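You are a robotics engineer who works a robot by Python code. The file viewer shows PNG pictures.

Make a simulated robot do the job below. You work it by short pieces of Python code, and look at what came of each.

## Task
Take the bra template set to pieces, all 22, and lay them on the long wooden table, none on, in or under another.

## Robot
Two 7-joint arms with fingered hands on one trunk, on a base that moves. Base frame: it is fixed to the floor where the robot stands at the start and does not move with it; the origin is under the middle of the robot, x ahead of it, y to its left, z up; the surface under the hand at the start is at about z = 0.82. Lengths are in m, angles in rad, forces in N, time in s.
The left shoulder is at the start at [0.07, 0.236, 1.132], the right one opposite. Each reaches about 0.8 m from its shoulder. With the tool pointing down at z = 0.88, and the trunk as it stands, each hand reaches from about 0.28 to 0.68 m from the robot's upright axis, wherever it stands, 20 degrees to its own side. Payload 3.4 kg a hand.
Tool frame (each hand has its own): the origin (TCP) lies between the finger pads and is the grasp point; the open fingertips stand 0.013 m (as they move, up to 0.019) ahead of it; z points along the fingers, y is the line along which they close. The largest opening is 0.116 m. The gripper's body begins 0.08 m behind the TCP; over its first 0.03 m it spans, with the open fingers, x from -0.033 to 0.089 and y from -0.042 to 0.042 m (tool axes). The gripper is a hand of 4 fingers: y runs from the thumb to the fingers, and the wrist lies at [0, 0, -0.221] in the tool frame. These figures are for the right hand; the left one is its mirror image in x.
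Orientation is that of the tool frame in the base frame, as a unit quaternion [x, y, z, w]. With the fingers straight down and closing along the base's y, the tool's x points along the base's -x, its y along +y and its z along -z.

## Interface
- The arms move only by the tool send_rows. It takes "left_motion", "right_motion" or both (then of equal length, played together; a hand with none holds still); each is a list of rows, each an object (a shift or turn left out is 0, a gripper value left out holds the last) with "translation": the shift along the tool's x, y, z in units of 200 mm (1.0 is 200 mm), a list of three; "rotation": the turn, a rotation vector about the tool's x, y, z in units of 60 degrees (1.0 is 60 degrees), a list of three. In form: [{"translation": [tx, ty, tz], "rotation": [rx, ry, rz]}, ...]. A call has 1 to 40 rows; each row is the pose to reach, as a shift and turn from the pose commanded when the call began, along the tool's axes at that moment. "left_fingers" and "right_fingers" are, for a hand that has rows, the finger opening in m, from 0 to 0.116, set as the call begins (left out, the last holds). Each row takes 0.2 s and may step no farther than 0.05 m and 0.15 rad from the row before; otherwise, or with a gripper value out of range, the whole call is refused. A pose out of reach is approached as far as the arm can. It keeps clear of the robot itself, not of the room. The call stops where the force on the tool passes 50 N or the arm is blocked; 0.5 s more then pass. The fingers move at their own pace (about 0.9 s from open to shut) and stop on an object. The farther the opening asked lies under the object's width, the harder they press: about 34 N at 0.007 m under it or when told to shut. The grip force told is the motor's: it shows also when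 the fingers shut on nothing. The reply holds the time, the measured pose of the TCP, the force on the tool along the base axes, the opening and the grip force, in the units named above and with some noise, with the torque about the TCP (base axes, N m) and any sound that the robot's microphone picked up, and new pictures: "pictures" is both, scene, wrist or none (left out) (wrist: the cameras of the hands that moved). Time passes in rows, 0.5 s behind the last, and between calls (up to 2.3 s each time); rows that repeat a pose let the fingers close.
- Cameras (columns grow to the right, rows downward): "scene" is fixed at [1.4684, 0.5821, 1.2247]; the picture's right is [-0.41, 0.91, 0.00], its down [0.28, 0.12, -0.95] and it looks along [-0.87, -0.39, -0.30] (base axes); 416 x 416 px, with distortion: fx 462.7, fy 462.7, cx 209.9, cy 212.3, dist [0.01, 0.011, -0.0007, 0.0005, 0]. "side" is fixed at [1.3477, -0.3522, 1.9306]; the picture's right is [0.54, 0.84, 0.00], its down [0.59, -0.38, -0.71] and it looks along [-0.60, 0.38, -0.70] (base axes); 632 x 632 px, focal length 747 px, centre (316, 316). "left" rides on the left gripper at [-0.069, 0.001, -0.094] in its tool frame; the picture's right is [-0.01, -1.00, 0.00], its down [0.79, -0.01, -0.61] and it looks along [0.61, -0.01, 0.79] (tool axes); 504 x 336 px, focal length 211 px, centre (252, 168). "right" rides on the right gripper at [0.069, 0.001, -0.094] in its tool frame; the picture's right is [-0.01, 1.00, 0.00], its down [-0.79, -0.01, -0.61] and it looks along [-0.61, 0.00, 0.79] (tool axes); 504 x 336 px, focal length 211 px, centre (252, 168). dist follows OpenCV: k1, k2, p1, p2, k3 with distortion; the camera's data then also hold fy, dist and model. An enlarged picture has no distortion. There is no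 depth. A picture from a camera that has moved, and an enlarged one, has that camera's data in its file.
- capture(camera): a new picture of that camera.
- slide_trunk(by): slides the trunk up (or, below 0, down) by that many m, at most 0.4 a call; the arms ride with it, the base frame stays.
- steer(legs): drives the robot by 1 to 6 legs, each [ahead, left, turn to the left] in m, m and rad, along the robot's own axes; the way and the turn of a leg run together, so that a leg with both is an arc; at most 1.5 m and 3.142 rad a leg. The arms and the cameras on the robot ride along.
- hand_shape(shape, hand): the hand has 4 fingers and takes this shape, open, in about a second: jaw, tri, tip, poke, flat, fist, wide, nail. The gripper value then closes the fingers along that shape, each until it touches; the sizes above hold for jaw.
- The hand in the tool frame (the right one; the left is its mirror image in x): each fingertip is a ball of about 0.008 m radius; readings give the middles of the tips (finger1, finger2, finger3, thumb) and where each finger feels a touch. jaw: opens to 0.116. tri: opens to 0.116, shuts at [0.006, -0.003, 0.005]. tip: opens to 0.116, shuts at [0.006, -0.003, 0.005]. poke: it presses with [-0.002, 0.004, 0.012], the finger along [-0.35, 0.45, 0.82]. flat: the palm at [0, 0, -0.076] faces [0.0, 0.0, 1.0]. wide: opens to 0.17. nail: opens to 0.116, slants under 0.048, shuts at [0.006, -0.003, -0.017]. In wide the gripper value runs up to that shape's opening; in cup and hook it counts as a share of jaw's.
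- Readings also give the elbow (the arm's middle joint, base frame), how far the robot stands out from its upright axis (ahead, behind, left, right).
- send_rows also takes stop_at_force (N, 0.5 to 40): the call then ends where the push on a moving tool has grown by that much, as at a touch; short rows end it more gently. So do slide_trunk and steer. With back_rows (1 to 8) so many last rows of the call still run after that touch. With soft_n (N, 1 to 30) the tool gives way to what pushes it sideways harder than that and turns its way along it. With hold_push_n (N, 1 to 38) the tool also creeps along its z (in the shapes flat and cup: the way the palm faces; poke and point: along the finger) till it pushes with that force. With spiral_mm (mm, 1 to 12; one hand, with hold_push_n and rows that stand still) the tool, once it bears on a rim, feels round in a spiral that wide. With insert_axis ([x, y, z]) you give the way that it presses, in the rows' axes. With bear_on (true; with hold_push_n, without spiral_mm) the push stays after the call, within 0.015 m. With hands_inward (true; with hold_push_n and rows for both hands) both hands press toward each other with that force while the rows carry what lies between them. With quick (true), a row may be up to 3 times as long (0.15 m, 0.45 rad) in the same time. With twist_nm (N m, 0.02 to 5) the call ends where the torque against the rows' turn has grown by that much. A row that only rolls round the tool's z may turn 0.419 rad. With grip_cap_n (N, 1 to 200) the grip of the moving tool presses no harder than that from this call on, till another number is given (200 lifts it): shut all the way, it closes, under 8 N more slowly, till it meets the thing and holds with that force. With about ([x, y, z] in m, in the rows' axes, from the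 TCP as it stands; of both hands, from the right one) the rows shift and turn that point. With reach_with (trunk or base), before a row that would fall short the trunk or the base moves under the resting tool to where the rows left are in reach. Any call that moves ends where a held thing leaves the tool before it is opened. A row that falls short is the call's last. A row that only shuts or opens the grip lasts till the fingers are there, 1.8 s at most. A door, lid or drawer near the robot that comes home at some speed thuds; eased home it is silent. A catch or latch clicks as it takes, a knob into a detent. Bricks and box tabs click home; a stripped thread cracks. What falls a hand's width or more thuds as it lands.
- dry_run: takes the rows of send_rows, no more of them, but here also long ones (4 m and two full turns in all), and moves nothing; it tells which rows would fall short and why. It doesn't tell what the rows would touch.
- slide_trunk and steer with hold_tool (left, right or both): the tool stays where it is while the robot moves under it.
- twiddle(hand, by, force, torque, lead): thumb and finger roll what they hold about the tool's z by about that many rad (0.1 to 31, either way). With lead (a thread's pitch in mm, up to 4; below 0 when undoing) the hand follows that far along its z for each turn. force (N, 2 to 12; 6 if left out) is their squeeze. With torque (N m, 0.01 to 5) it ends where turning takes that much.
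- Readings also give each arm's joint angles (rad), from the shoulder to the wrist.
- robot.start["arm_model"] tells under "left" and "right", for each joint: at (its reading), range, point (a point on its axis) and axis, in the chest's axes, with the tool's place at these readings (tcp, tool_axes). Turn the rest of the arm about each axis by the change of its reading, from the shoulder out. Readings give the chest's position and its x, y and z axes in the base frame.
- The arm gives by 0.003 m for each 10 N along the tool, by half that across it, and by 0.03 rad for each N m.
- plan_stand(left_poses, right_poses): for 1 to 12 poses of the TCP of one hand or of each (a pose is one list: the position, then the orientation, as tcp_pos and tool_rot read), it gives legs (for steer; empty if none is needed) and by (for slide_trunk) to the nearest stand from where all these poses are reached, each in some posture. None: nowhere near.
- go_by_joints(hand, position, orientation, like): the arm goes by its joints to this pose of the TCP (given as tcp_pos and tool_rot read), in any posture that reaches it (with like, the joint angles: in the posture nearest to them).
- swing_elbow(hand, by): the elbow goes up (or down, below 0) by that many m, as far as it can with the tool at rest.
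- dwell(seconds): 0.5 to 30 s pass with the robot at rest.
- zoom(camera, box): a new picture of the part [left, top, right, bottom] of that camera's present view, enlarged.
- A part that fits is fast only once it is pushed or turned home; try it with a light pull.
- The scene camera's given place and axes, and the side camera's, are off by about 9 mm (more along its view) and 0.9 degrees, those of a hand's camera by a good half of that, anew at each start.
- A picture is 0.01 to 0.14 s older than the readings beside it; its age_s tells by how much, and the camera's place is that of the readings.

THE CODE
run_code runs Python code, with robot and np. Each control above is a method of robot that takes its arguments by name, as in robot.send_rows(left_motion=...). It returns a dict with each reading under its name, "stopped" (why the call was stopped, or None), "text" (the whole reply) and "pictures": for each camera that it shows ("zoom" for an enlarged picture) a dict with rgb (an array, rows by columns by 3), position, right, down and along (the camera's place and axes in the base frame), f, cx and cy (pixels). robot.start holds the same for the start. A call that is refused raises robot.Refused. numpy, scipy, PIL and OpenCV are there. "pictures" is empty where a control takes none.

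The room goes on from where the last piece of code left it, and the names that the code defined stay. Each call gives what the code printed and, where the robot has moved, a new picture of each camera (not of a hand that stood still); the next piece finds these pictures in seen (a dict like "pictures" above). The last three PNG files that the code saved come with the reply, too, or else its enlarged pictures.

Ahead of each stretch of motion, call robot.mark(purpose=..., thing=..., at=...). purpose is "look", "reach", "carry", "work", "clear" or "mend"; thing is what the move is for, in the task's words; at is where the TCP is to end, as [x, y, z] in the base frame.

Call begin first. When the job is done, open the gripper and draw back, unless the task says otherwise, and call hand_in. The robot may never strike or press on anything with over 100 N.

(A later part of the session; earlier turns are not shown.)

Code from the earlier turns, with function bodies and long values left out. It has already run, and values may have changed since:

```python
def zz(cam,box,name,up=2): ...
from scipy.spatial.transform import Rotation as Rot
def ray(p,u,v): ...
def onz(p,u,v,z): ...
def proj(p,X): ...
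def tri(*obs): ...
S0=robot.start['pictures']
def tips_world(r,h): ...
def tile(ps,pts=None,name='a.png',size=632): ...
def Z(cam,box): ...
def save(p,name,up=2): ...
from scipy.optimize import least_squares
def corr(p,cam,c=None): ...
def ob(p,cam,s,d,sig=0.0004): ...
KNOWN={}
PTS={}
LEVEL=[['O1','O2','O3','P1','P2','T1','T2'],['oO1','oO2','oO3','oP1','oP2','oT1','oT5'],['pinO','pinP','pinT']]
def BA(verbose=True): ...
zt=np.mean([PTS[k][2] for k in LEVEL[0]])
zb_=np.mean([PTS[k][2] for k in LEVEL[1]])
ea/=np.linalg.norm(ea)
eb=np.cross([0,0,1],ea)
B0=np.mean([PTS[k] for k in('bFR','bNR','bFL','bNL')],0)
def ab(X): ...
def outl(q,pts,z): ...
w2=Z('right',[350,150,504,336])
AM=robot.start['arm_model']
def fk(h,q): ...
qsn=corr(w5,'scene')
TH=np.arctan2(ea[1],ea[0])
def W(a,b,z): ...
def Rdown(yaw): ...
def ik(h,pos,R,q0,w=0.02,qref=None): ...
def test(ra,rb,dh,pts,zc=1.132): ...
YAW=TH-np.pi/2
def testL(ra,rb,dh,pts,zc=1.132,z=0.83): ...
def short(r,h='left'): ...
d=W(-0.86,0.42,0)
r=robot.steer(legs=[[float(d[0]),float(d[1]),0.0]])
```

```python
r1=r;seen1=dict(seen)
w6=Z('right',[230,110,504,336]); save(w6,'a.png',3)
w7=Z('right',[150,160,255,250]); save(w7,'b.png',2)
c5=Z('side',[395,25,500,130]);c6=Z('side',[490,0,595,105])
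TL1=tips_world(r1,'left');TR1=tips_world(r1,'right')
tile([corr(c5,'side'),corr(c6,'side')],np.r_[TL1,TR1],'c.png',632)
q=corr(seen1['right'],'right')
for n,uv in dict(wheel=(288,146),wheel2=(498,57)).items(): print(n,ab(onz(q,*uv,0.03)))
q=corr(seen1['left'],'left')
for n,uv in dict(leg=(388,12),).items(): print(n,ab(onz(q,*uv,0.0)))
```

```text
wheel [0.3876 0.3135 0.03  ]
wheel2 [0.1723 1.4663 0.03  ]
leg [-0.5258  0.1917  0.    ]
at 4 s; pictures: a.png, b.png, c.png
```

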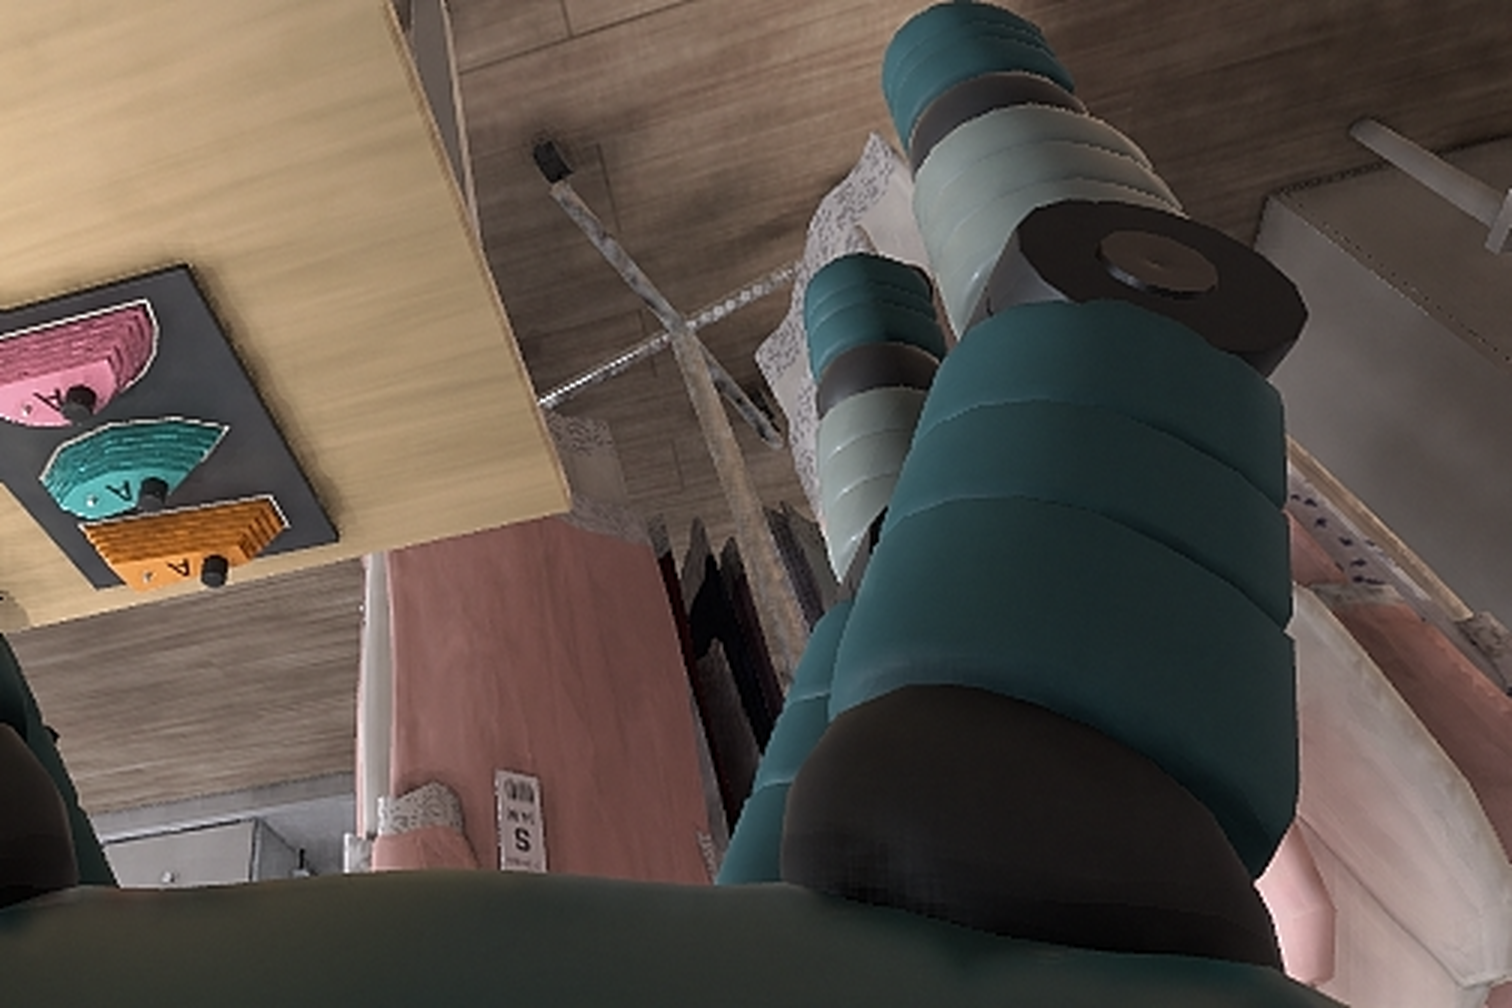

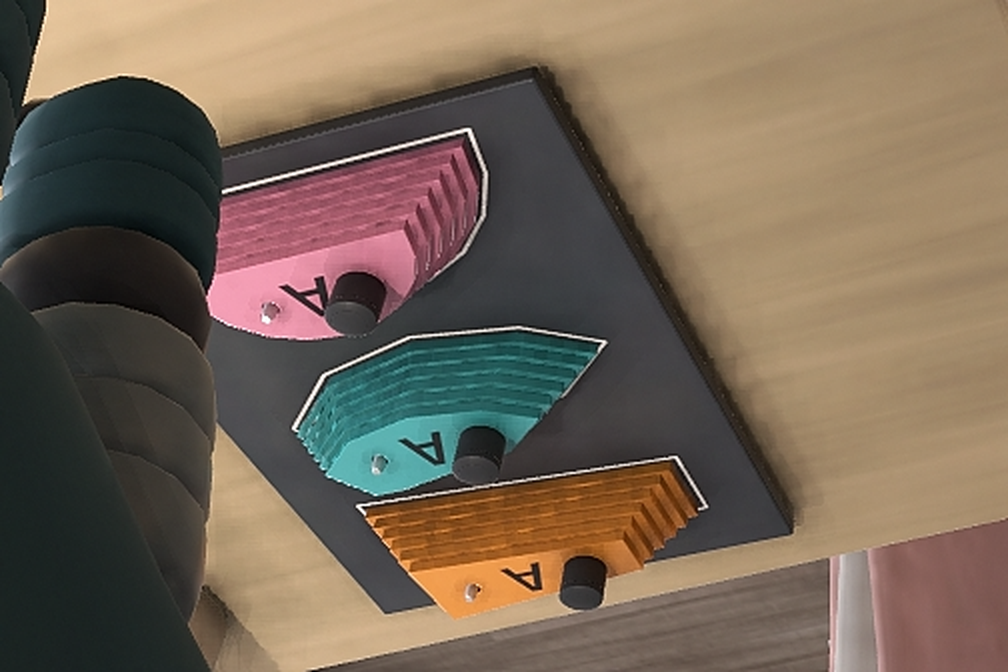

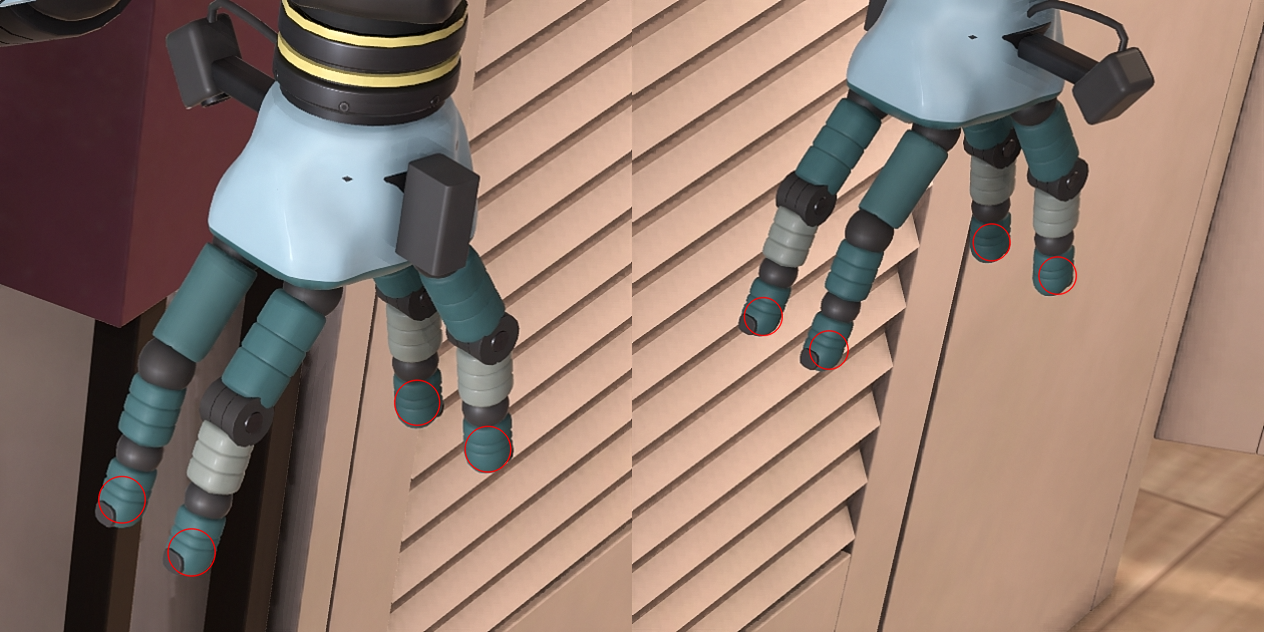

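```python
q6=corr(w6,'right');q2_=corr(w2,'right')
X,e=tri((q6,522/3,820/3),(q2_,945/2,400/2));print('label',ab(X),e)
X,e=tri((q6,425/3,805/3),(q2_,862/2,383/2));print('lace',ab(X),e)
print('center',ab(onz(q6,680/3,328/3,0.1)))
for z in (0.3,0.4,0.5,0.6): print(z,ab(onz(q6,875/3,135/3,z)),ab(onz(q6,757/3,355/3,z)),ab(onz(q6,550/3,412/3,z)))
for z in (0.9,1.0,1.1): print(z,ab(onz(q6,1490/3,980/3,z)),ab(onz(q6,1320/3,980/3,z)),ab(onz(q6,1450/3,800/3,z)))
print(ab(q6['position']))
```

```text
label [0.4406 0.1594 0.9181] [0.0023, 0.0023]
lace [0.3956 0.0868 0.9149] [0.0024, 0.0024]
center [0.7264 0.4576 0.1   ]
0.3 [0.2874 0.6831 0.3   ] [0.6112 0.5288 0.3   ] [0.6405 0.2294 0.3   ]
0.4 [0.2133 0.6437 0.4   ] [0.5032 0.5055 0.4   ] [0.5295 0.2374 0.4   ]
0.5 [0.1392 0.6043 0.5   ] [0.3952 0.4822 0.5   ] [0.4184 0.2455 0.5   ]
0.6 [0.0651 0.5648 0.6   ] [0.2872 0.459  0.6   ] [0.3073 0.2536 0.6   ]
0.9 [1.282 1.161 0.9  ] [1.2224 0.9668 0.9   ] [0.6905 0.9315 0.9   ]
1.0 [0.8027 0.9204 1.    ] [0.7598 0.7809 1.    ] [0.3777 0.7555 1.    ]
1.1 [0.3233 0.6798 1.1   ] [0.2973 0.595  1.1   ] [0.0649 0.5796 1.1   ]
[-0.4203  0.3066  1.2551]
at 4 s; pictures: none, as the robot has not moved
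```

```python
for i in range(3):
    c=robot.capture(camera='left');print(c.keys(),c['text'][:300],c['pictures']['left']['position'],c['pictures']['left']['along'])
```

```text
dict_keys(['stopped', 'text', 'taken', 'pictures']) taken [0.1768 1.1116 1.1726] [-0.6079 -0.0047 -0.794 ]
dict_keys(['stopped', 'text', 'taken', 'pictures']) taken [0.1768 1.1116 1.1726] [-0.6079 -0.0047 -0.794 ]
dict_keys(['stopped', 'text', 'taken', 'pictures']) taken [0.1768 1.1116 1.1726] [-0.6079 -0.0047 -0.794 ]
at 4 s; pictures: none, as the robot has not moved
```

```python
from scipy.spatial.transform import Slerp
CMD={};LAST=[r1];LOG=[]
def sync(r,h): CMD[h]=(np.array(r[h+'_tcp_pos']),Rot.from_quat(r[h+'_tool_rot']))
def mkrows(h,poses):
    p0,R0=CMD[h]
    return [{'translation':(R0.inv().apply(p-p0)/0.2).tolist(),'rotation':((R0.inv()*R).as_rotvec()/(np.pi/3)).tolist()} for p,R in poses]
def path(h,wps,R1=None,vmax=0.042,acc=0.014,blend=0.04,v0=None,v1=None,nmin=1,slow=None):
    """smooth path through corners wps; speeds in m per row"""
    p0,R0=CMD[h];R1=R0 if R1 is None else R1
    P=[p0]+[np.array(w,float) for w in wps];D=[P[0]]
    def line(a,b): 
        n=max(2,int(np.linalg.norm(b-a)/0.0005));return [a+(b-a)*t for t in np.linspace(0,1,n)[1:]]
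    bl=blend if isinstance(blend,(list,tuple)) else [blend]*len(P)
    for i in range(1,len(P)-1):
        l1=np.linalg.norm(P[i]-P[i-1]);l2=np.linalg.norm(P[i+1]-P[i])
        d1=min(bl[i-1],l1*(0.95 if i==1 else 0.5));d2=min(bl[i-1],l2*(0.95 if i==len(P)-2 else 0.5))
        A=P[i]+(P[i-1]-P[i])*d1/l1;B=P[i]+(P[i+1]-P[i])*d2/l2
        D+=line(D[-1],A);D+=[(1-t)**2*A+2*t*(1-t)*P[i]+t*t*B for t in np.linspace(0,1,120)[1:]]
    D+=line(D[-1],P[-1]);D=np.array(D)
    s=np.r_[0,np.cumsum(np.linalg.norm(np.diff(D,axis=0),axis=1))]+np.arange(len(D))*1e-10;L=s[-1]
    v0=acc/2 if v0 is None else v0;v1=acc/2 if v1 is None else v1
    v=np.minimum(vmax,np.minimum(np.sqrt(v0**2+2*acc*s),np.sqrt(v1**2+2*acc*(L-s))))
    if slow is not None:
        ds0,vs0,ds1,vs1=slow
        v=np.minimum(v,np.sqrt(vs0**2+2*acc*np.maximum(0,s-ds0)));v=np.minimum(v,np.sqrt(vs1**2+2*acc*np.maximum(0,L-s-ds1)))
    t=np.r_[0,np.cumsum(np.diff(s)/((v[1:]+v[:-1])/2))]
    ang=(R0.inv()*R1).magnitude()
    n=max(nmin,int(np.ceil(t[-1])))
    while True:
        si=np.interp(np.arange(1,n+1)/n*t[-1],t,s)
        if np.diff(np.r_[0,si]).max()/L*ang<0.135: break
        n+=1
    sl=Slerp([0,1],Rot.concatenate([R0,R1]))
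    return [(np.array([np.interp(x,s,D[:,k]) for k in range(3)]),sl(min(1,x/L))) for x in si]
def send(poses,h='left',fingers=None,other=None,ofingers=None,**kw):
    a={h+'_motion':mkrows(h,poses)}
    oh='right' if h=='left' else 'left'
    if fingers is not None: a[h+'_fingers']=fingers
    if other is not None:
        a[oh+'_motion']=mkrows(oh,other)
        if ofingers is not None: a[oh+'_fingers']=ofingers
    r=robot.send_rows(**a,**kw);LAST[0]=r;LOG.append(r)
    CMD[h]=poses[-1]
    if other is not None: CMD[oh]=other[-1]
    if r['stopped'] or 'hold_push_n' in kw or 'soft_n' in kw:
        sync(r,h)
    return r
rb=np.array(r1['robot x, y, heading'])
CMD['left']=(np.array(r1['left_tcp_pos']),Rdown(-0.005))
tgt=np.array([rb[0]+0.43,rb[1]+0.27,1.05])
robot.mark(purpose='reach',thing='bra template set',at=tgt.tolist())
ps=path('left',[tgt]);print(len(ps))
r=send(ps);short(r);print(r['left_elbow'],r['stands out'])
```

```text
8
t 7.3 stopped None
left ab [-0.3754  0.5532  1.0512] F [0.0, 0.1, -0.5] T [0.0, -0.03, 0.01] w 0.1157 g 0.0 q [-0.382, 2.335, 0.546, 1.887, -0.89, 1.396, -0.958]
[-0.0575, 1.044, 1.3104] [0.58, 0.263, 0.503, 0.299]
at 7 s; pictures: scene, left, side
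```

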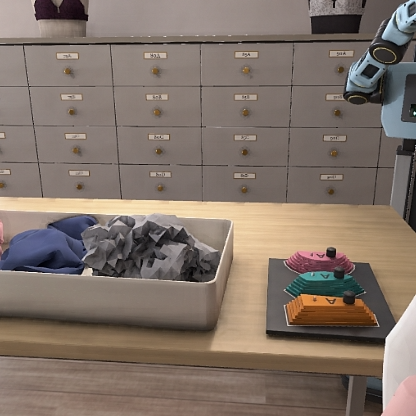

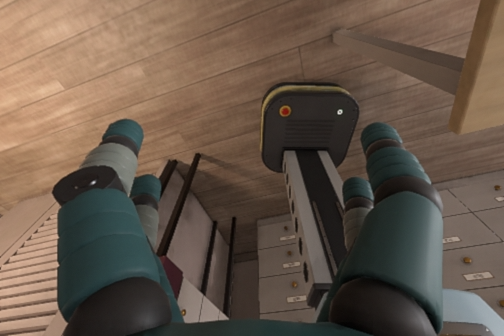

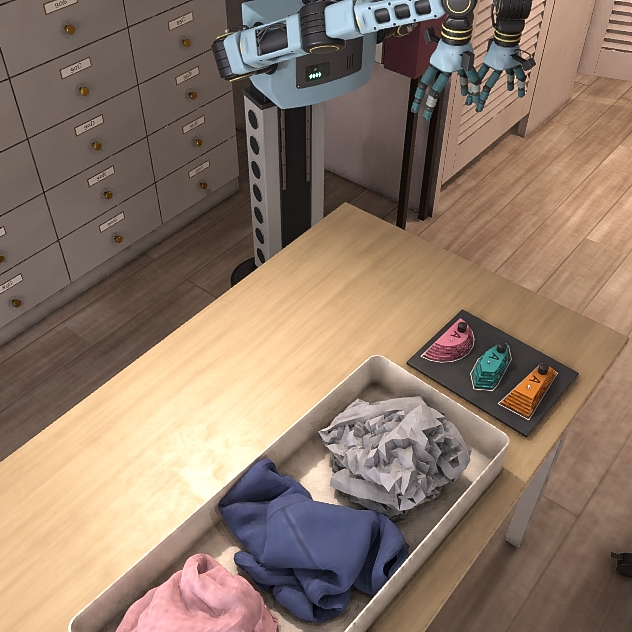

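```python
def leg_to(r,a,b,hd):
    x,y,h=r['robot x, y, heading'];d=W(a,b,0)[:2]-[x,y];dh=hd-h
    d=Rot.from_euler('z',-h-dh/2).apply([d[0],d[1],0])[:2]
    if abs(dh)>1e-6: d=d*(dh/2)/np.sin(dh/2)
    return [float(d[0]),float(d[1]),float(dh)]
leg=leg_to(r,-0.31,0.52,YAW);print(leg)
robot.mark(purpose='reach',thing='bra template set',at=W(-0.04,0.09,1.05).tolist())
r=robot.steer(legs=[leg]);LAST[0]=r;r2=r
print(r['text']);print(ab(r['robot x, y, heading']),YAW)
```

```text
[0.2651663486099542, 0.5399595601675136, -1.2773657404626224]
time: 11.3
left_tcp_pos: [0.6559, 0.5388, 1.0505]
left_tool_rot: [0.598, 0.801, 0.0, -0.002]
left_ft_force: [0.5, 0.7, -0.3]
left_ft_torque: [-0.04, -0.01, -0.03]
left_width: 0.1157
left_grasp_force: 0.0
left_shape: jaw
left_fingertips: [[-0.0191, 0.0672, 0.0045], [0.0191, 0.0662, 0.0045], [0.0195, -0.0658, 0.0057], [-0.0194, -0.0654, 0.0046]]
left_joint angles: [-0.382, 2.335, 0.545, 1.887, -0.89, 1.396, -0.96]
left_elbow: [0.7268, 0.8343, 1.3071]
right_tcp_pos: [0.4449, 0.374, 1.1535]
right_tool_rot: [0.599, 0.801, 0.0, -0.003]
right_ft_force: [0.4, -0.8, 0.0]
right_ft_torque: [0.01, 0.01, 0.01]
right_width: 0.1158
right_grasp_force: 0.0
right_shape: jaw
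right_fingertips: [[0.0193, 0.0658, 0.005], [-0.0189, 0.0656, 0.0052], [-0.0191, -0.0663, 0.0055], [0.0195, -0.0663, 0.0042]]
right_joint angles: [2.124, -0.26, -1.84, 0.391, -0.984, 1.911, 2.25]
right_elbow: [0.2253, 0.5543, 1.2595]
trunk travel left (down, up): [-0.638, 0.302]
robot x, y, heading: [0.2748, 0.8772, -1.285]
stands out: [0.58, 0.263, 0.503, 0.299]
chest position: [0.2781, 0.8742, 1.1318]
chest axes: [[0.2832, -0.9591, -0.0031], [0.9591, 0.2832, -0.0018], [0.0026, -0.0025, 1.0]]
cut short: leg 1
[-0.3122  0.5211 -1.285 ] -1.2863657404626223
at 11 s; pictures: scene, right, left, side
```

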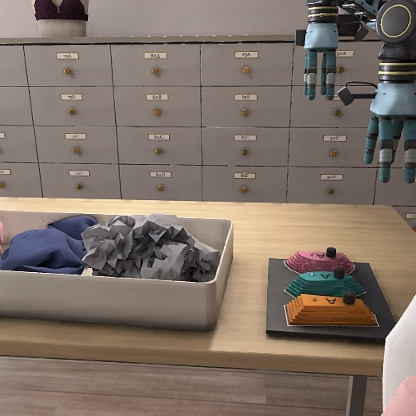

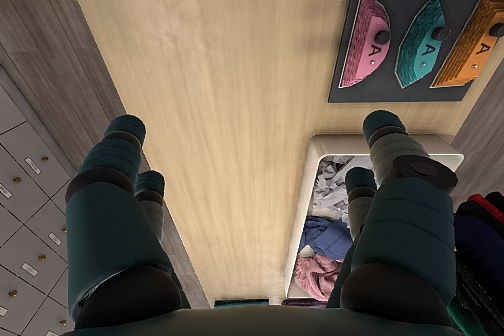

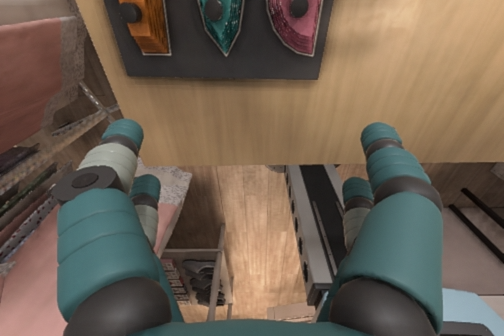

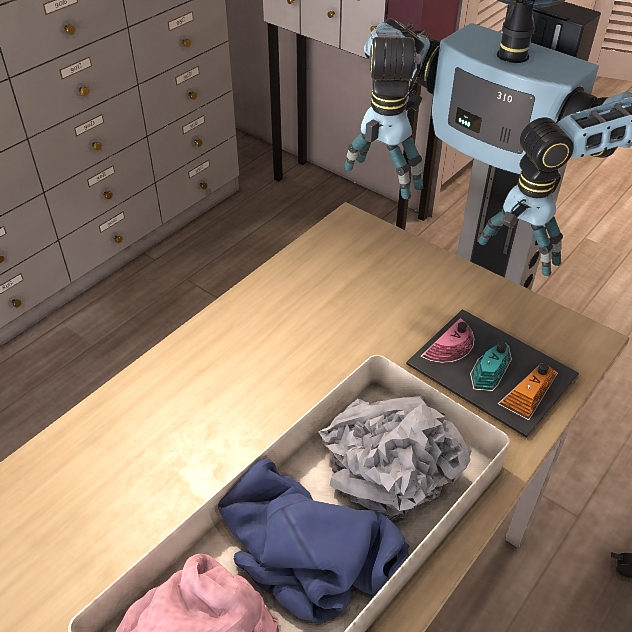

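```python
seen2=dict(seen)
TL2=tips_world(r2,'left');TR2=tips_world(r2,'right')
c7=Z('side',[330,110,435,215]);c8=Z('side',[470,180,575,285]);c9=Z('scene',[286,40,356,110]);c10=Z('scene',[346,118,416,188])
tile([corr(c7,'side'),corr(c8,'side')],np.r_[TL2,TR2],'a.png',632)
tile([corr(c9,'scene'),corr(c10,'scene')],np.r_[TL2,TR2],'b.png',624)
w8=Z('left',[0,0,340,336]);save(w8,'c.png',3)
for c,n,s in ((c7,'side',1),(c8,'side',1),(c9,'scene',1.5),(c10,'scene',1.5)): print((proj(corr(c,n),np.r_[TL2,TR2])*s).round(0).tolist())
```

```text
[[1302.0, 975.0], [1361.0, 911.0], [984.0, 733.0], [920.0, 790.0], [533.0, 454.0], [457.0, 511.0], [112.0, 345.0], [189.0, 289.0]]
[[460.0, 554.0], [518.0, 489.0], [141.0, 312.0], [77.0, 368.0], [-310.0, 33.0], [-386.0, 90.0], [-731.0, -76.0], [-653.0, -132.0]]
[[859.0, 1219.0], [1086.0, 1222.0], [912.0, 1069.0], [715.0, 1061.0], [389.0, 501.0], [216.0, 503.0], [179.0, 461.0], [333.0, 455.0]]
[[324.0, 524.0], [552.0, 527.0], [378.0, 374.0], [181.0, 366.0], [-145.0, -193.0], [-318.0, -192.0], [-355.0, -233.0], [-201.0, -239.0]]
at 11 s; pictures: a.png, b.png, c.png
```

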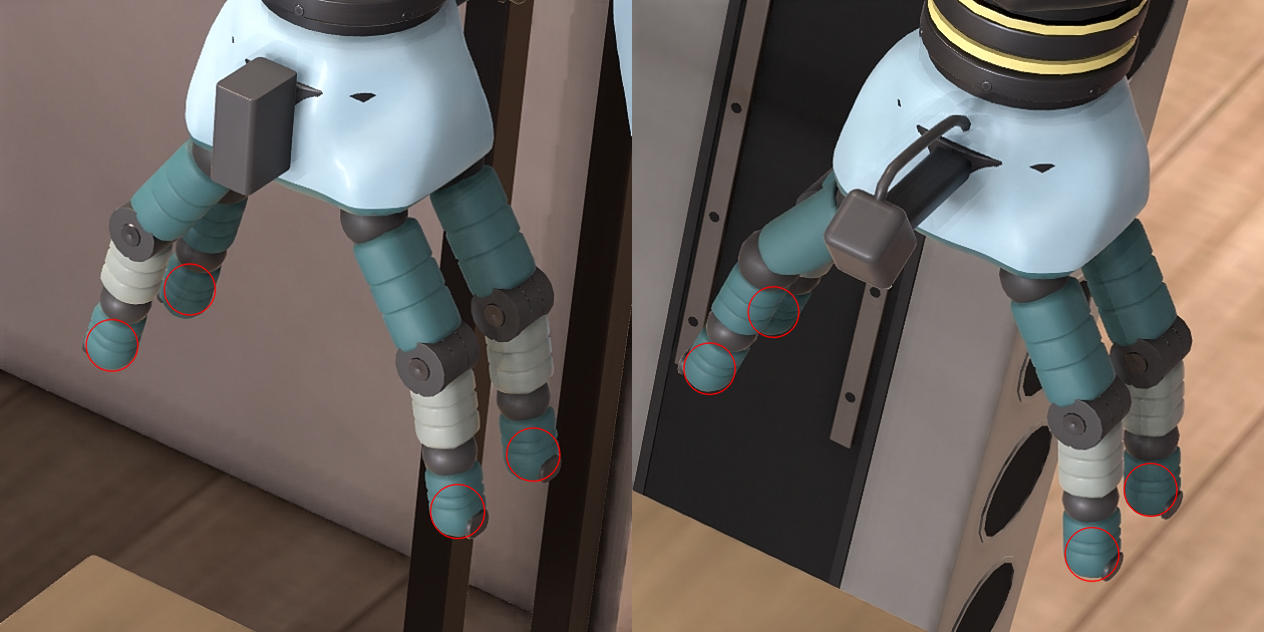

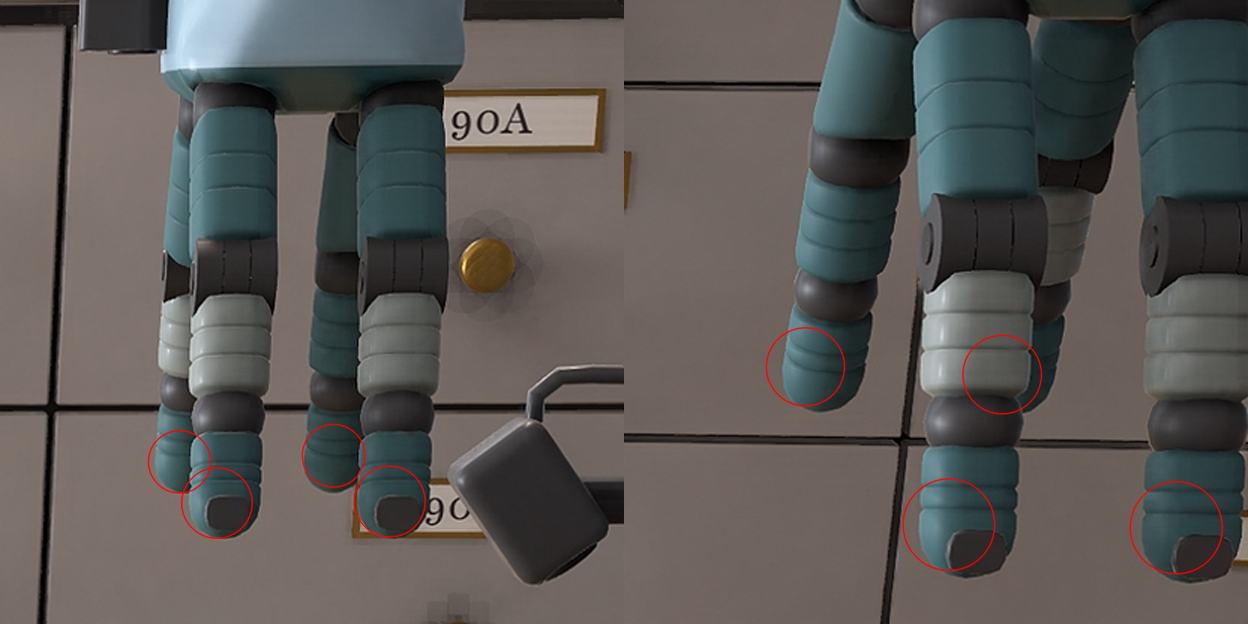

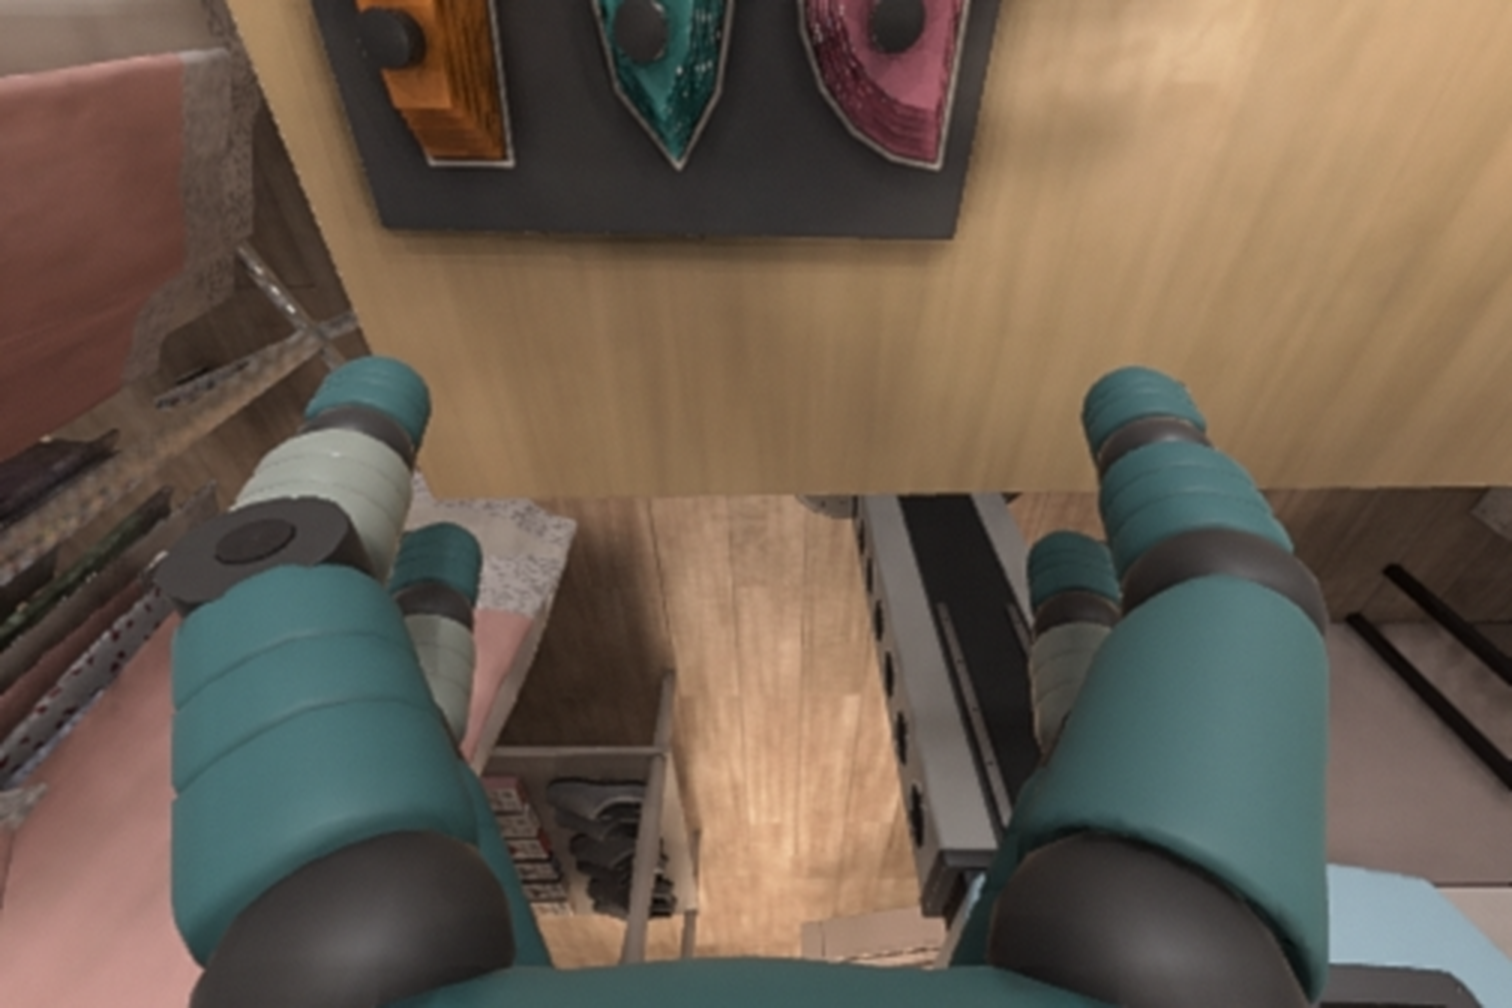

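```python
for i in range(4):
    KNOWN['TL1_%d'%i]=TL1[i];KNOWN['TR1_%d'%i]=TR1[i];KNOWN['TL2_%d'%i]=TL2[i];KNOWN['TR2_%d'%i]=TR2[i]
ob(c7,'side',1,{'TR2_0':(530,455),'TR2_1':(455,512),'TR2_2':(111,344),'TR2_3':(186,292)},0.0012)
ob(c8,'side',1,{'TL2_0':(459,553),'TL2_1':(519,490),'TL2_3':(76,366)},0.0012)
ob(c5,'side',1,{'TR1_0':(417,403),'TR1_1':(487,449),'TR1_2':(190,551),'TR1_3':(119,503)},0.0014)
ob(c6,'side',1,{'TL1_0':(421,276),'TL1_1':(356,243),'TL1_2':(129,318),'TL1_3':(193,351)},0.0014)
ob(c9,'scene',1.5,{'TR2_0':(393,501),'TR2_1':(224,501),'TR2_2':(185,460),'TR2_3':(333,461)},0.0012)
ob(c10,'scene',1.5,{'TL2_0':(342,530),'TL2_1':(565,535),'TL2_3':(198,371)},0.0012)
ob(w8,'left',3,{'oT5':(679,169),'oP2':(938,166),'oO3':(429,163),'bNL':(953,237),'bFL':(381,228)},0.0006)
ob(w7,'right',2,{'oT5':(605,342),'oP2':(470,130),'oO3':(706,507),'oO1':(358,507),'bFL':(793,533),'pinP':(267,317),'pinT':(377,467),'pinO':(472,596),'kP':(351,319),'kT':(477,469),'kO':(581,595)},0.0008)
BA()
X,e=tri((corr(w8,'left'),575/3,522/3),(corr(w6,'right'),875/3,135/3));print('lace tip',ab(X),e)
print('elbow',ab(r2['left_elbow']))
w9=Z('right',[320,0,504,120]);save(w9,'a.png',2)
```

```text
{'side': array([ 0.0016,  0.005 , -0.0021, -0.0034,  0.0031, -0.002 ]), 'scene': array([-0.0138,  0.0036,  0.0095, -0.0066,  0.0021, -0.0018]), 'left': array([ 0.0018,  0.0002, -0.0002, -0.0022, -0.0028, -0.0025]), 'right': array([-0.0133,  0.0033,  0.0128, -0.0022, -0.0008, -0.003 ])}
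O1 [0.8015 0.4377 0.8596]
O2 [0.8361 0.4509 0.8596]
O3 [0.802  0.5358 0.8597]
P1 [0.6292 0.39   0.8596]
P2 [0.6045 0.4766 0.8597]
T1 [0.7359 0.4186 0.8597]
T2 [0.7494 0.4362 0.8596]
bFL [0.823  0.5961 0.8296]
bFR [0.8783 0.4044 0.829 ]
bNL [0.5644 0.5216 0.8293]
bNR [0.6198 0.3301 0.8294]
kO [0.7979 0.5126 0.8766]
kP [0.6308 0.4561 0.8764]
kT [0.7144 0.4843 0.8765]
oO1 [0.796  0.4105 0.8302]
oO2 [0.8544 0.4321 0.8302]
oO3 [0.8011 0.5606 0.8302]
oP1 [0.6241 0.3634 0.8301]
oP2 [0.5856 0.4966 0.8302]
oT1 [0.7442 0.3956 0.8301]
oT5 [0.6957 0.5304 0.8302]
pinO [0.8127 0.4626 0.8651]
pinP [0.641  0.4214 0.8651]
pinT [0.7266 0.442  0.865 ]
tNL [0.1039 0.5377 0.8164]
[('right', 'P2', array([-0.7, -2.1])), ('scene', 'TL2_3', array([-1.7, -0.2])), ('right', 'kO', array([-0.2,  1.6]))]
lace tip [0.2423 0.6604 0.3585] [0.0029, 0.0029]
elbow [0.1096 0.3531 1.3071]
at 11 s; pictures: a.png
```

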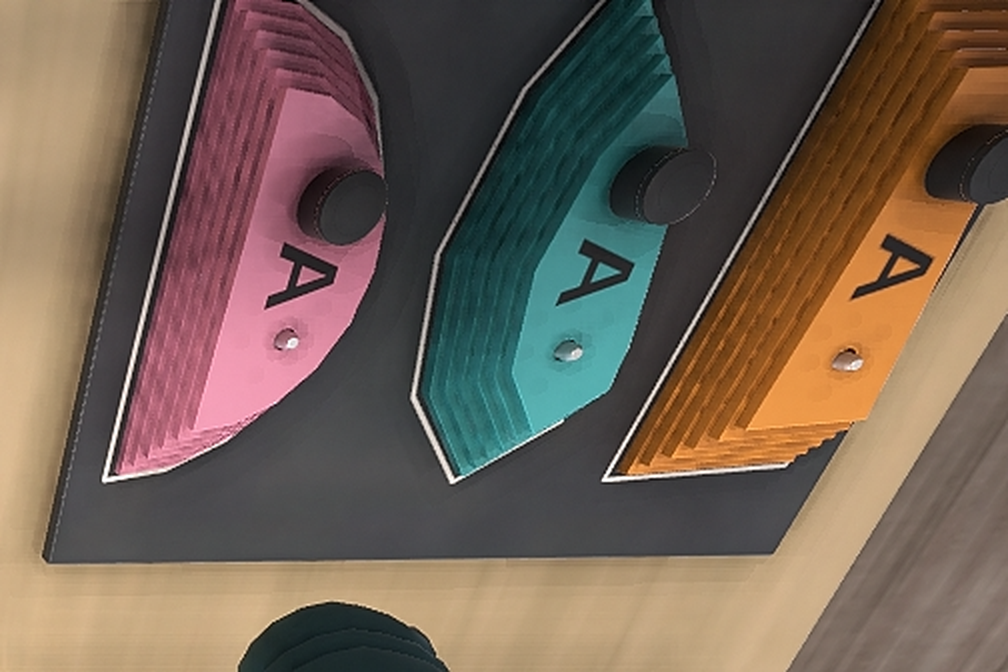

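```python
ob(w9,'right',2,{'oP1':(105,481),'oT1':(454,483),'oO1':(605,481),'pinP':(292,343),'pinT':(575,353),'pinO':(855,362),'P1':(196,428),'P2':(283,88),'O1':(751,426),'bFR':(773,552)},0.0006)
BA(False)
def reframe():
    global ea,eb,B0,TH,YAW,zt,zb_
    ea=PTS['pinO']-PTS['pinP']+PTS['kO']-PTS['kP'];ea[2]=0;ea/=np.linalg.norm(ea);eb=np.cross([0,0,1],ea)
    B0=np.mean([PTS[k] for k in('pinO','pinP','pinT','kO','kP','kT')],0);B0[2]=0
    TH=np.arctan2(ea[1],ea[0]);YAW=TH-np.pi/2
    zt=np.mean([PTS[k][2] for k in LEVEL[0]]);zb_=np.mean([PTS[k][2] for k in LEVEL[1]])
    print(np.degrees(TH),B0,zt,zb_)
    for k in ('pinP','pinT','pinO','kP','kT','kO'): print(k,ab(PTS[k]))
reframe()
robot.mark(purpose='reach',thing='knob of the teal templates',at=W(0,0.022,0.875).tolist())
r=robot.hand_shape(shape='tip',hand='left');LAST[0]=r
print(r['left_fingertips'],r['left_width'],r['left_tcp_pos'],r['left_tool_rot'])
CMD['left']=(np.array(r['left_tcp_pos']),Rot.from_euler('z',-1.285+0.002)*Rot.from_quat([0,1,0,0]))
RD=Rdown(YAW)
ps=path('left',[W(0.003,0.028,0.925)],RD);print(len(ps))
r=send(ps,fingers=0.036);short(r);print(r['left_fingertips'],r['left_tool_rot'],RD.as_quat())
```

```text
16.187060406884 [0.7219 0.4636 0.    ] 0.8601351588471416 0.8307808564996738
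pinP [-0.088  -0.018   0.8655]
pinT [-0.0001 -0.022   0.8655]
pinO [ 0.0882 -0.026   0.8655]
kP [-0.0882  0.0181  0.8769]
kT [0.     0.0219 0.877 ]
kO [0.088  0.026  0.8772]
[[-0.0191, 0.0672, 0.0045], [0.0191, 0.0662, 0.0045], [0.0195, -0.0658, 0.0057], [-0.0194, -0.0654, 0.0046]] 0.1157 [0.6549, 0.5388, 1.0513] [0.598, 0.801, -0.001, -0.001]
6
t 13.9 stopped None
left ab [0.0039 0.032  0.9241] F [-0.2, 0.0, 0.9] T [-0.01, 0.01, 0.04] w 0.0341 g 0.1 q [-0.747, 2.365, 0.475, 1.688, -1.014, 1.127, -1.105]
[[-0.0189, 0.0242, 0.0033], [0.0192, 0.0239, 0.0047], [0.0183, -0.0247, 0.0037], [-0.0188, -0.0232, 0.004]] [0.599, 0.801, 0.0, -0.002] [0.6005 0.7996 0.     0.    ]
at 14 s; pictures: scene, left, side
```

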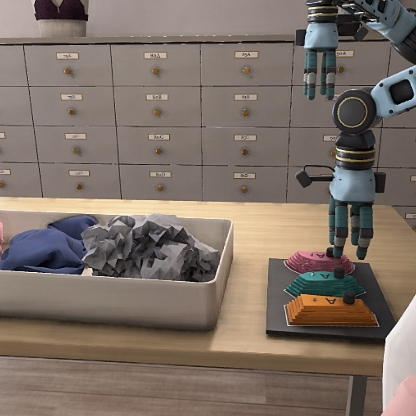

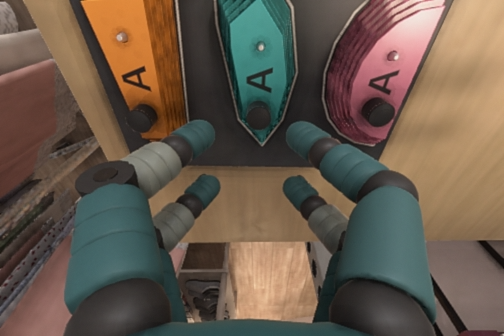

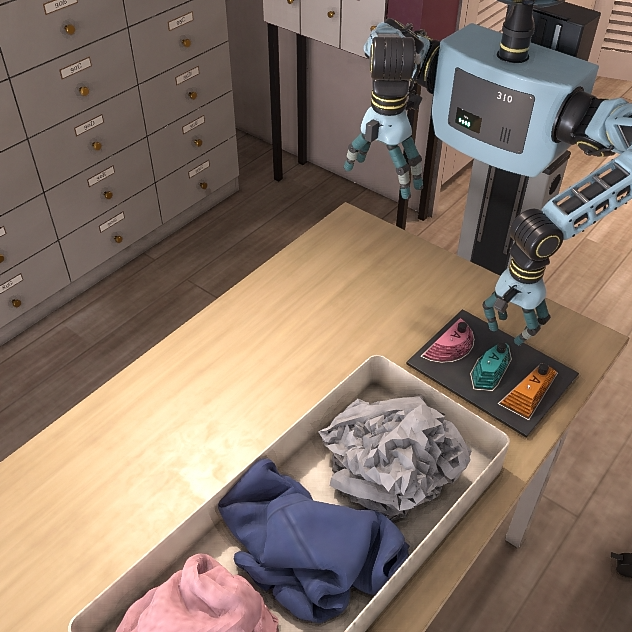

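```python
r3=r;TL3=tips_world(r3,'left');print([ab(t) for t in TL3])
w10=Z('left',[90,0,420,220]);save(w10,'a.png',3)
c11=Z('side',[465,290,570,395]);c12=Z('scene',[300,225,370,295])
tile([corr(c11,'side'),corr(c12,'scene')],TL3,'b.png',750)
tile([corr(w10,'left')],TL3,'c.png',1008)
for c,n,s in ((c11,'side',750/632),(c12,'scene',750/416),(w10,'left',2)): print((proj(corr(c,n),TL3)*s).round(0).tolist())
print({k:(proj(corr(w10,'left'),PTS[k])[0]*3).round(0).tolist() for k in PTS if k[0] in 'pkoPOT'})
```

```text
[array([0.0281, 0.0132, 0.9207]), array([0.0277, 0.0513, 0.9194]), array([-0.0209,  0.0502,  0.9205]), array([-0.0193,  0.0131,  0.9201])]
[[372.0, 347.0], [443.0, 271.0], [283.0, 185.0], [215.0, 263.0]]
[[410.0, 276.0], [665.0, 294.0], [607.0, 169.0], [373.0, 166.0]]
[[368.0, 416.0], [390.0, 572.0], [620.0, 574.0], [638.0, 417.0]]
{'O1': [239.0, -21.0], 'O2': [-36.0, 0.0], 'O3': [244.0, 623.0], 'P1': [1613.0, 20.0], 'P2': [1347.0, 625.0], 'T1': [777.0, -18.0], 'T2': [643.0, 104.0], 'kO': [227.0, 558.0], 'kP': [1342.0, 524.0], 'kT': [778.0, 540.0], 'oO1': [370.0, -249.0], 'oO2': [-71.0, -209.0], 'oO3': [301.0, 654.0], 'oP1': [1651.0, -197.0], 'oP2': [1293.0, 658.0], 'oT1': [764.0, -241.0], 'oT5': [786.0, 659.0], 'pinO': [143.0, 168.0], 'pinP': [1400.0, 253.0], 'pinT': [788.0, 212.0]}
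at 14 s; pictures: a.png, b.png, c.png
```

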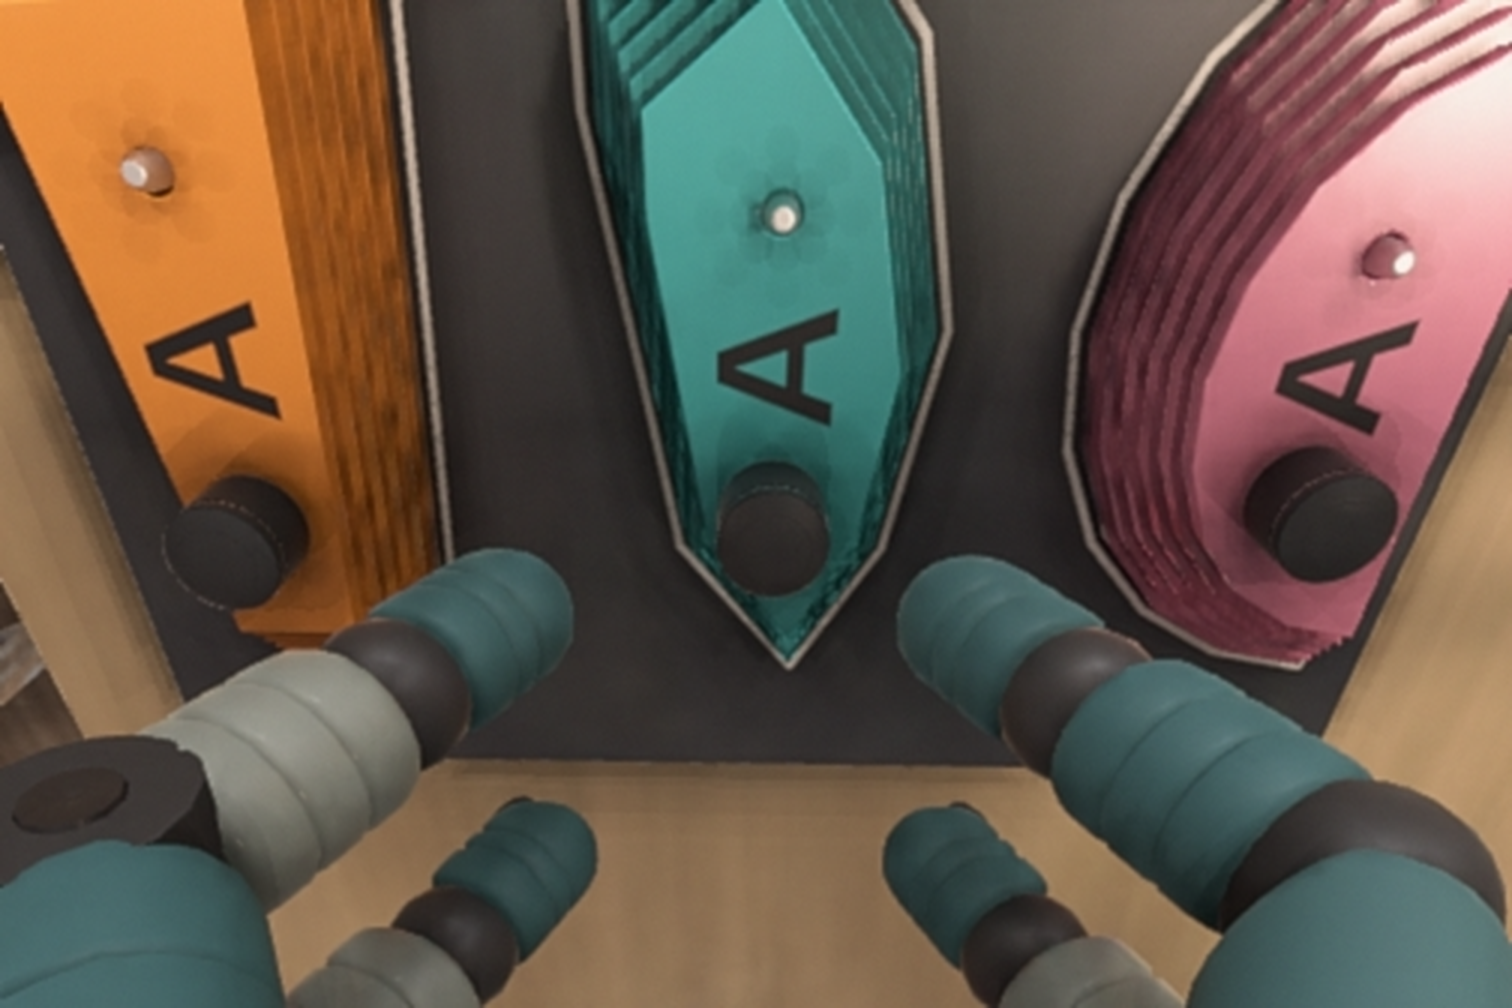

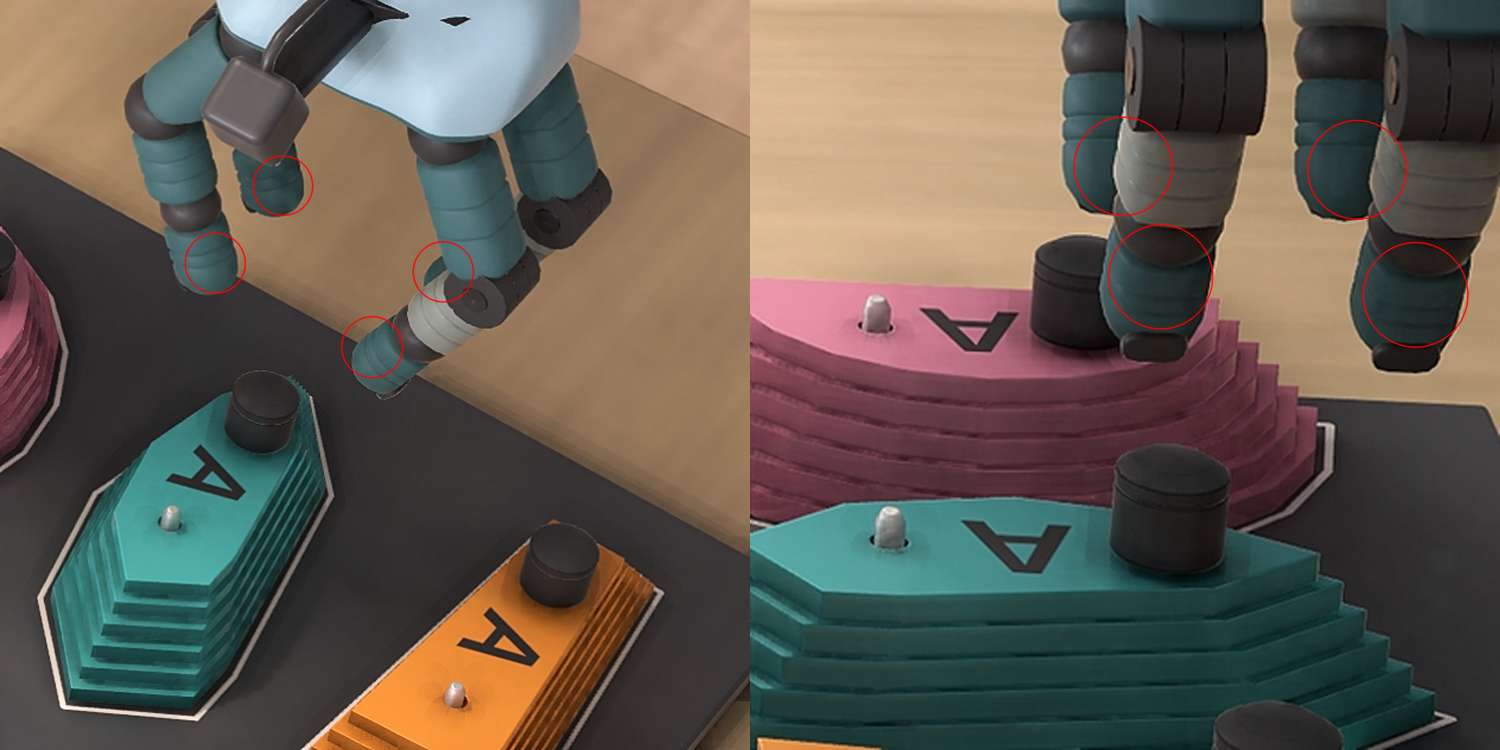

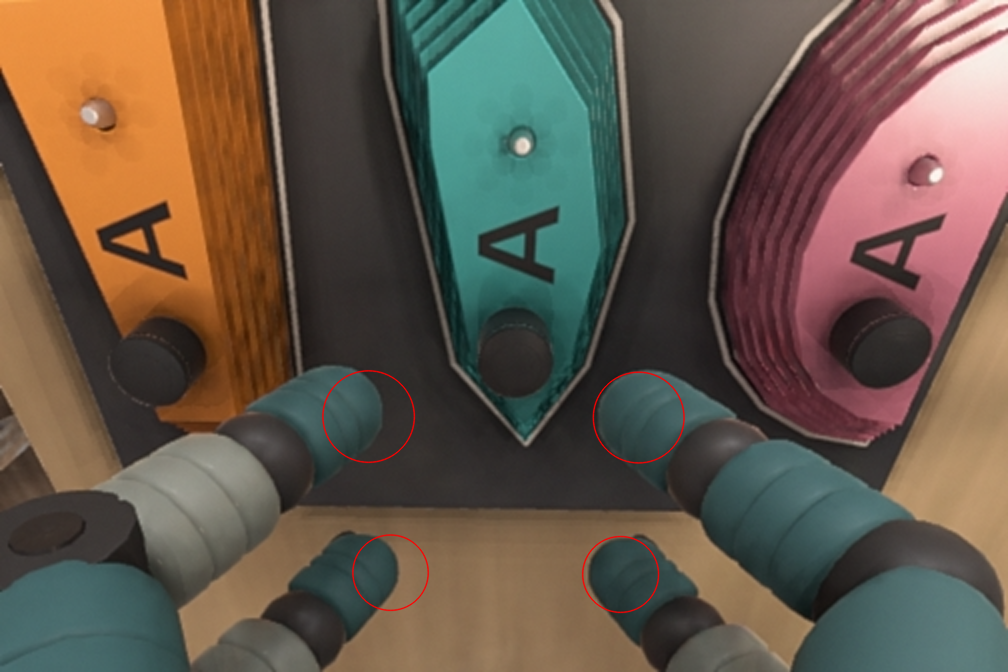

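```python
for rr,p in ((robot.start,S0['left']),(r1,seen1['left']),(r2,seen2['left']),(r3,seen['left']),(r3,w10)):
    R=Rot.from_quat(rr['left_tool_rot'])
    print(R.inv().apply(p['position']-rr['left_tcp_pos']),R.inv().apply(p['along']),R.inv().apply(p['right']))
    pf,Rf,_=fk('left',rr['left_joint angles']);C=np.array(rr['chest axes']).T
    print('   fk',ab(rr['chest position']+C@pf),ab(rr['left_tcp_pos']),ab(p['position']))
seen3=dict(seen)
```

```text
[-0.0686  0.0003 -0.0957] [ 0.6064 -0.0049  0.7951] [-0.0087 -1.      0.0005]
   fk [-0.3705  0.1306  1.0804] [-0.3673  0.133   1.0779] [-0.3012  0.1144  1.1736]
[-0.0686 -0.0005 -0.0935] [ 0.6063 -0.0068  0.7952] [-0.0111 -1.     -0.    ]
   fk [-0.4112  0.7917  1.0806] [-0.4087  0.7941  1.0792] [-0.3428  0.7742  1.1726]
[-0.0678 -0.0001 -0.0938] [ 0.6062 -0.005   0.7953] [-0.0078 -1.     -0.0003]
   fk [-0.0441  0.0942  1.0519] [-0.0424  0.0906  1.0505] [-0.0419  0.0225  1.1441]
[-0.0703 -0.0009 -0.0959] [ 0.6071 -0.0059  0.7947] [-0.0089 -1.     -0.0007]
   fk [0.0019 0.0326 0.9267] [0.0039 0.032  0.9241] [ 0.0035 -0.0386  1.0198]
[-0.0703 -0.0009 -0.0959] [ 0.6071 -0.0059  0.7947] [-0.0089 -1.     -0.0007]
   fk [0.0019 0.0326 0.9267] [0.0039 0.032  0.9241] [ 0.0035 -0.0386  1.0198]
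at 14 s; pictures: none, as the robot has not moved
```

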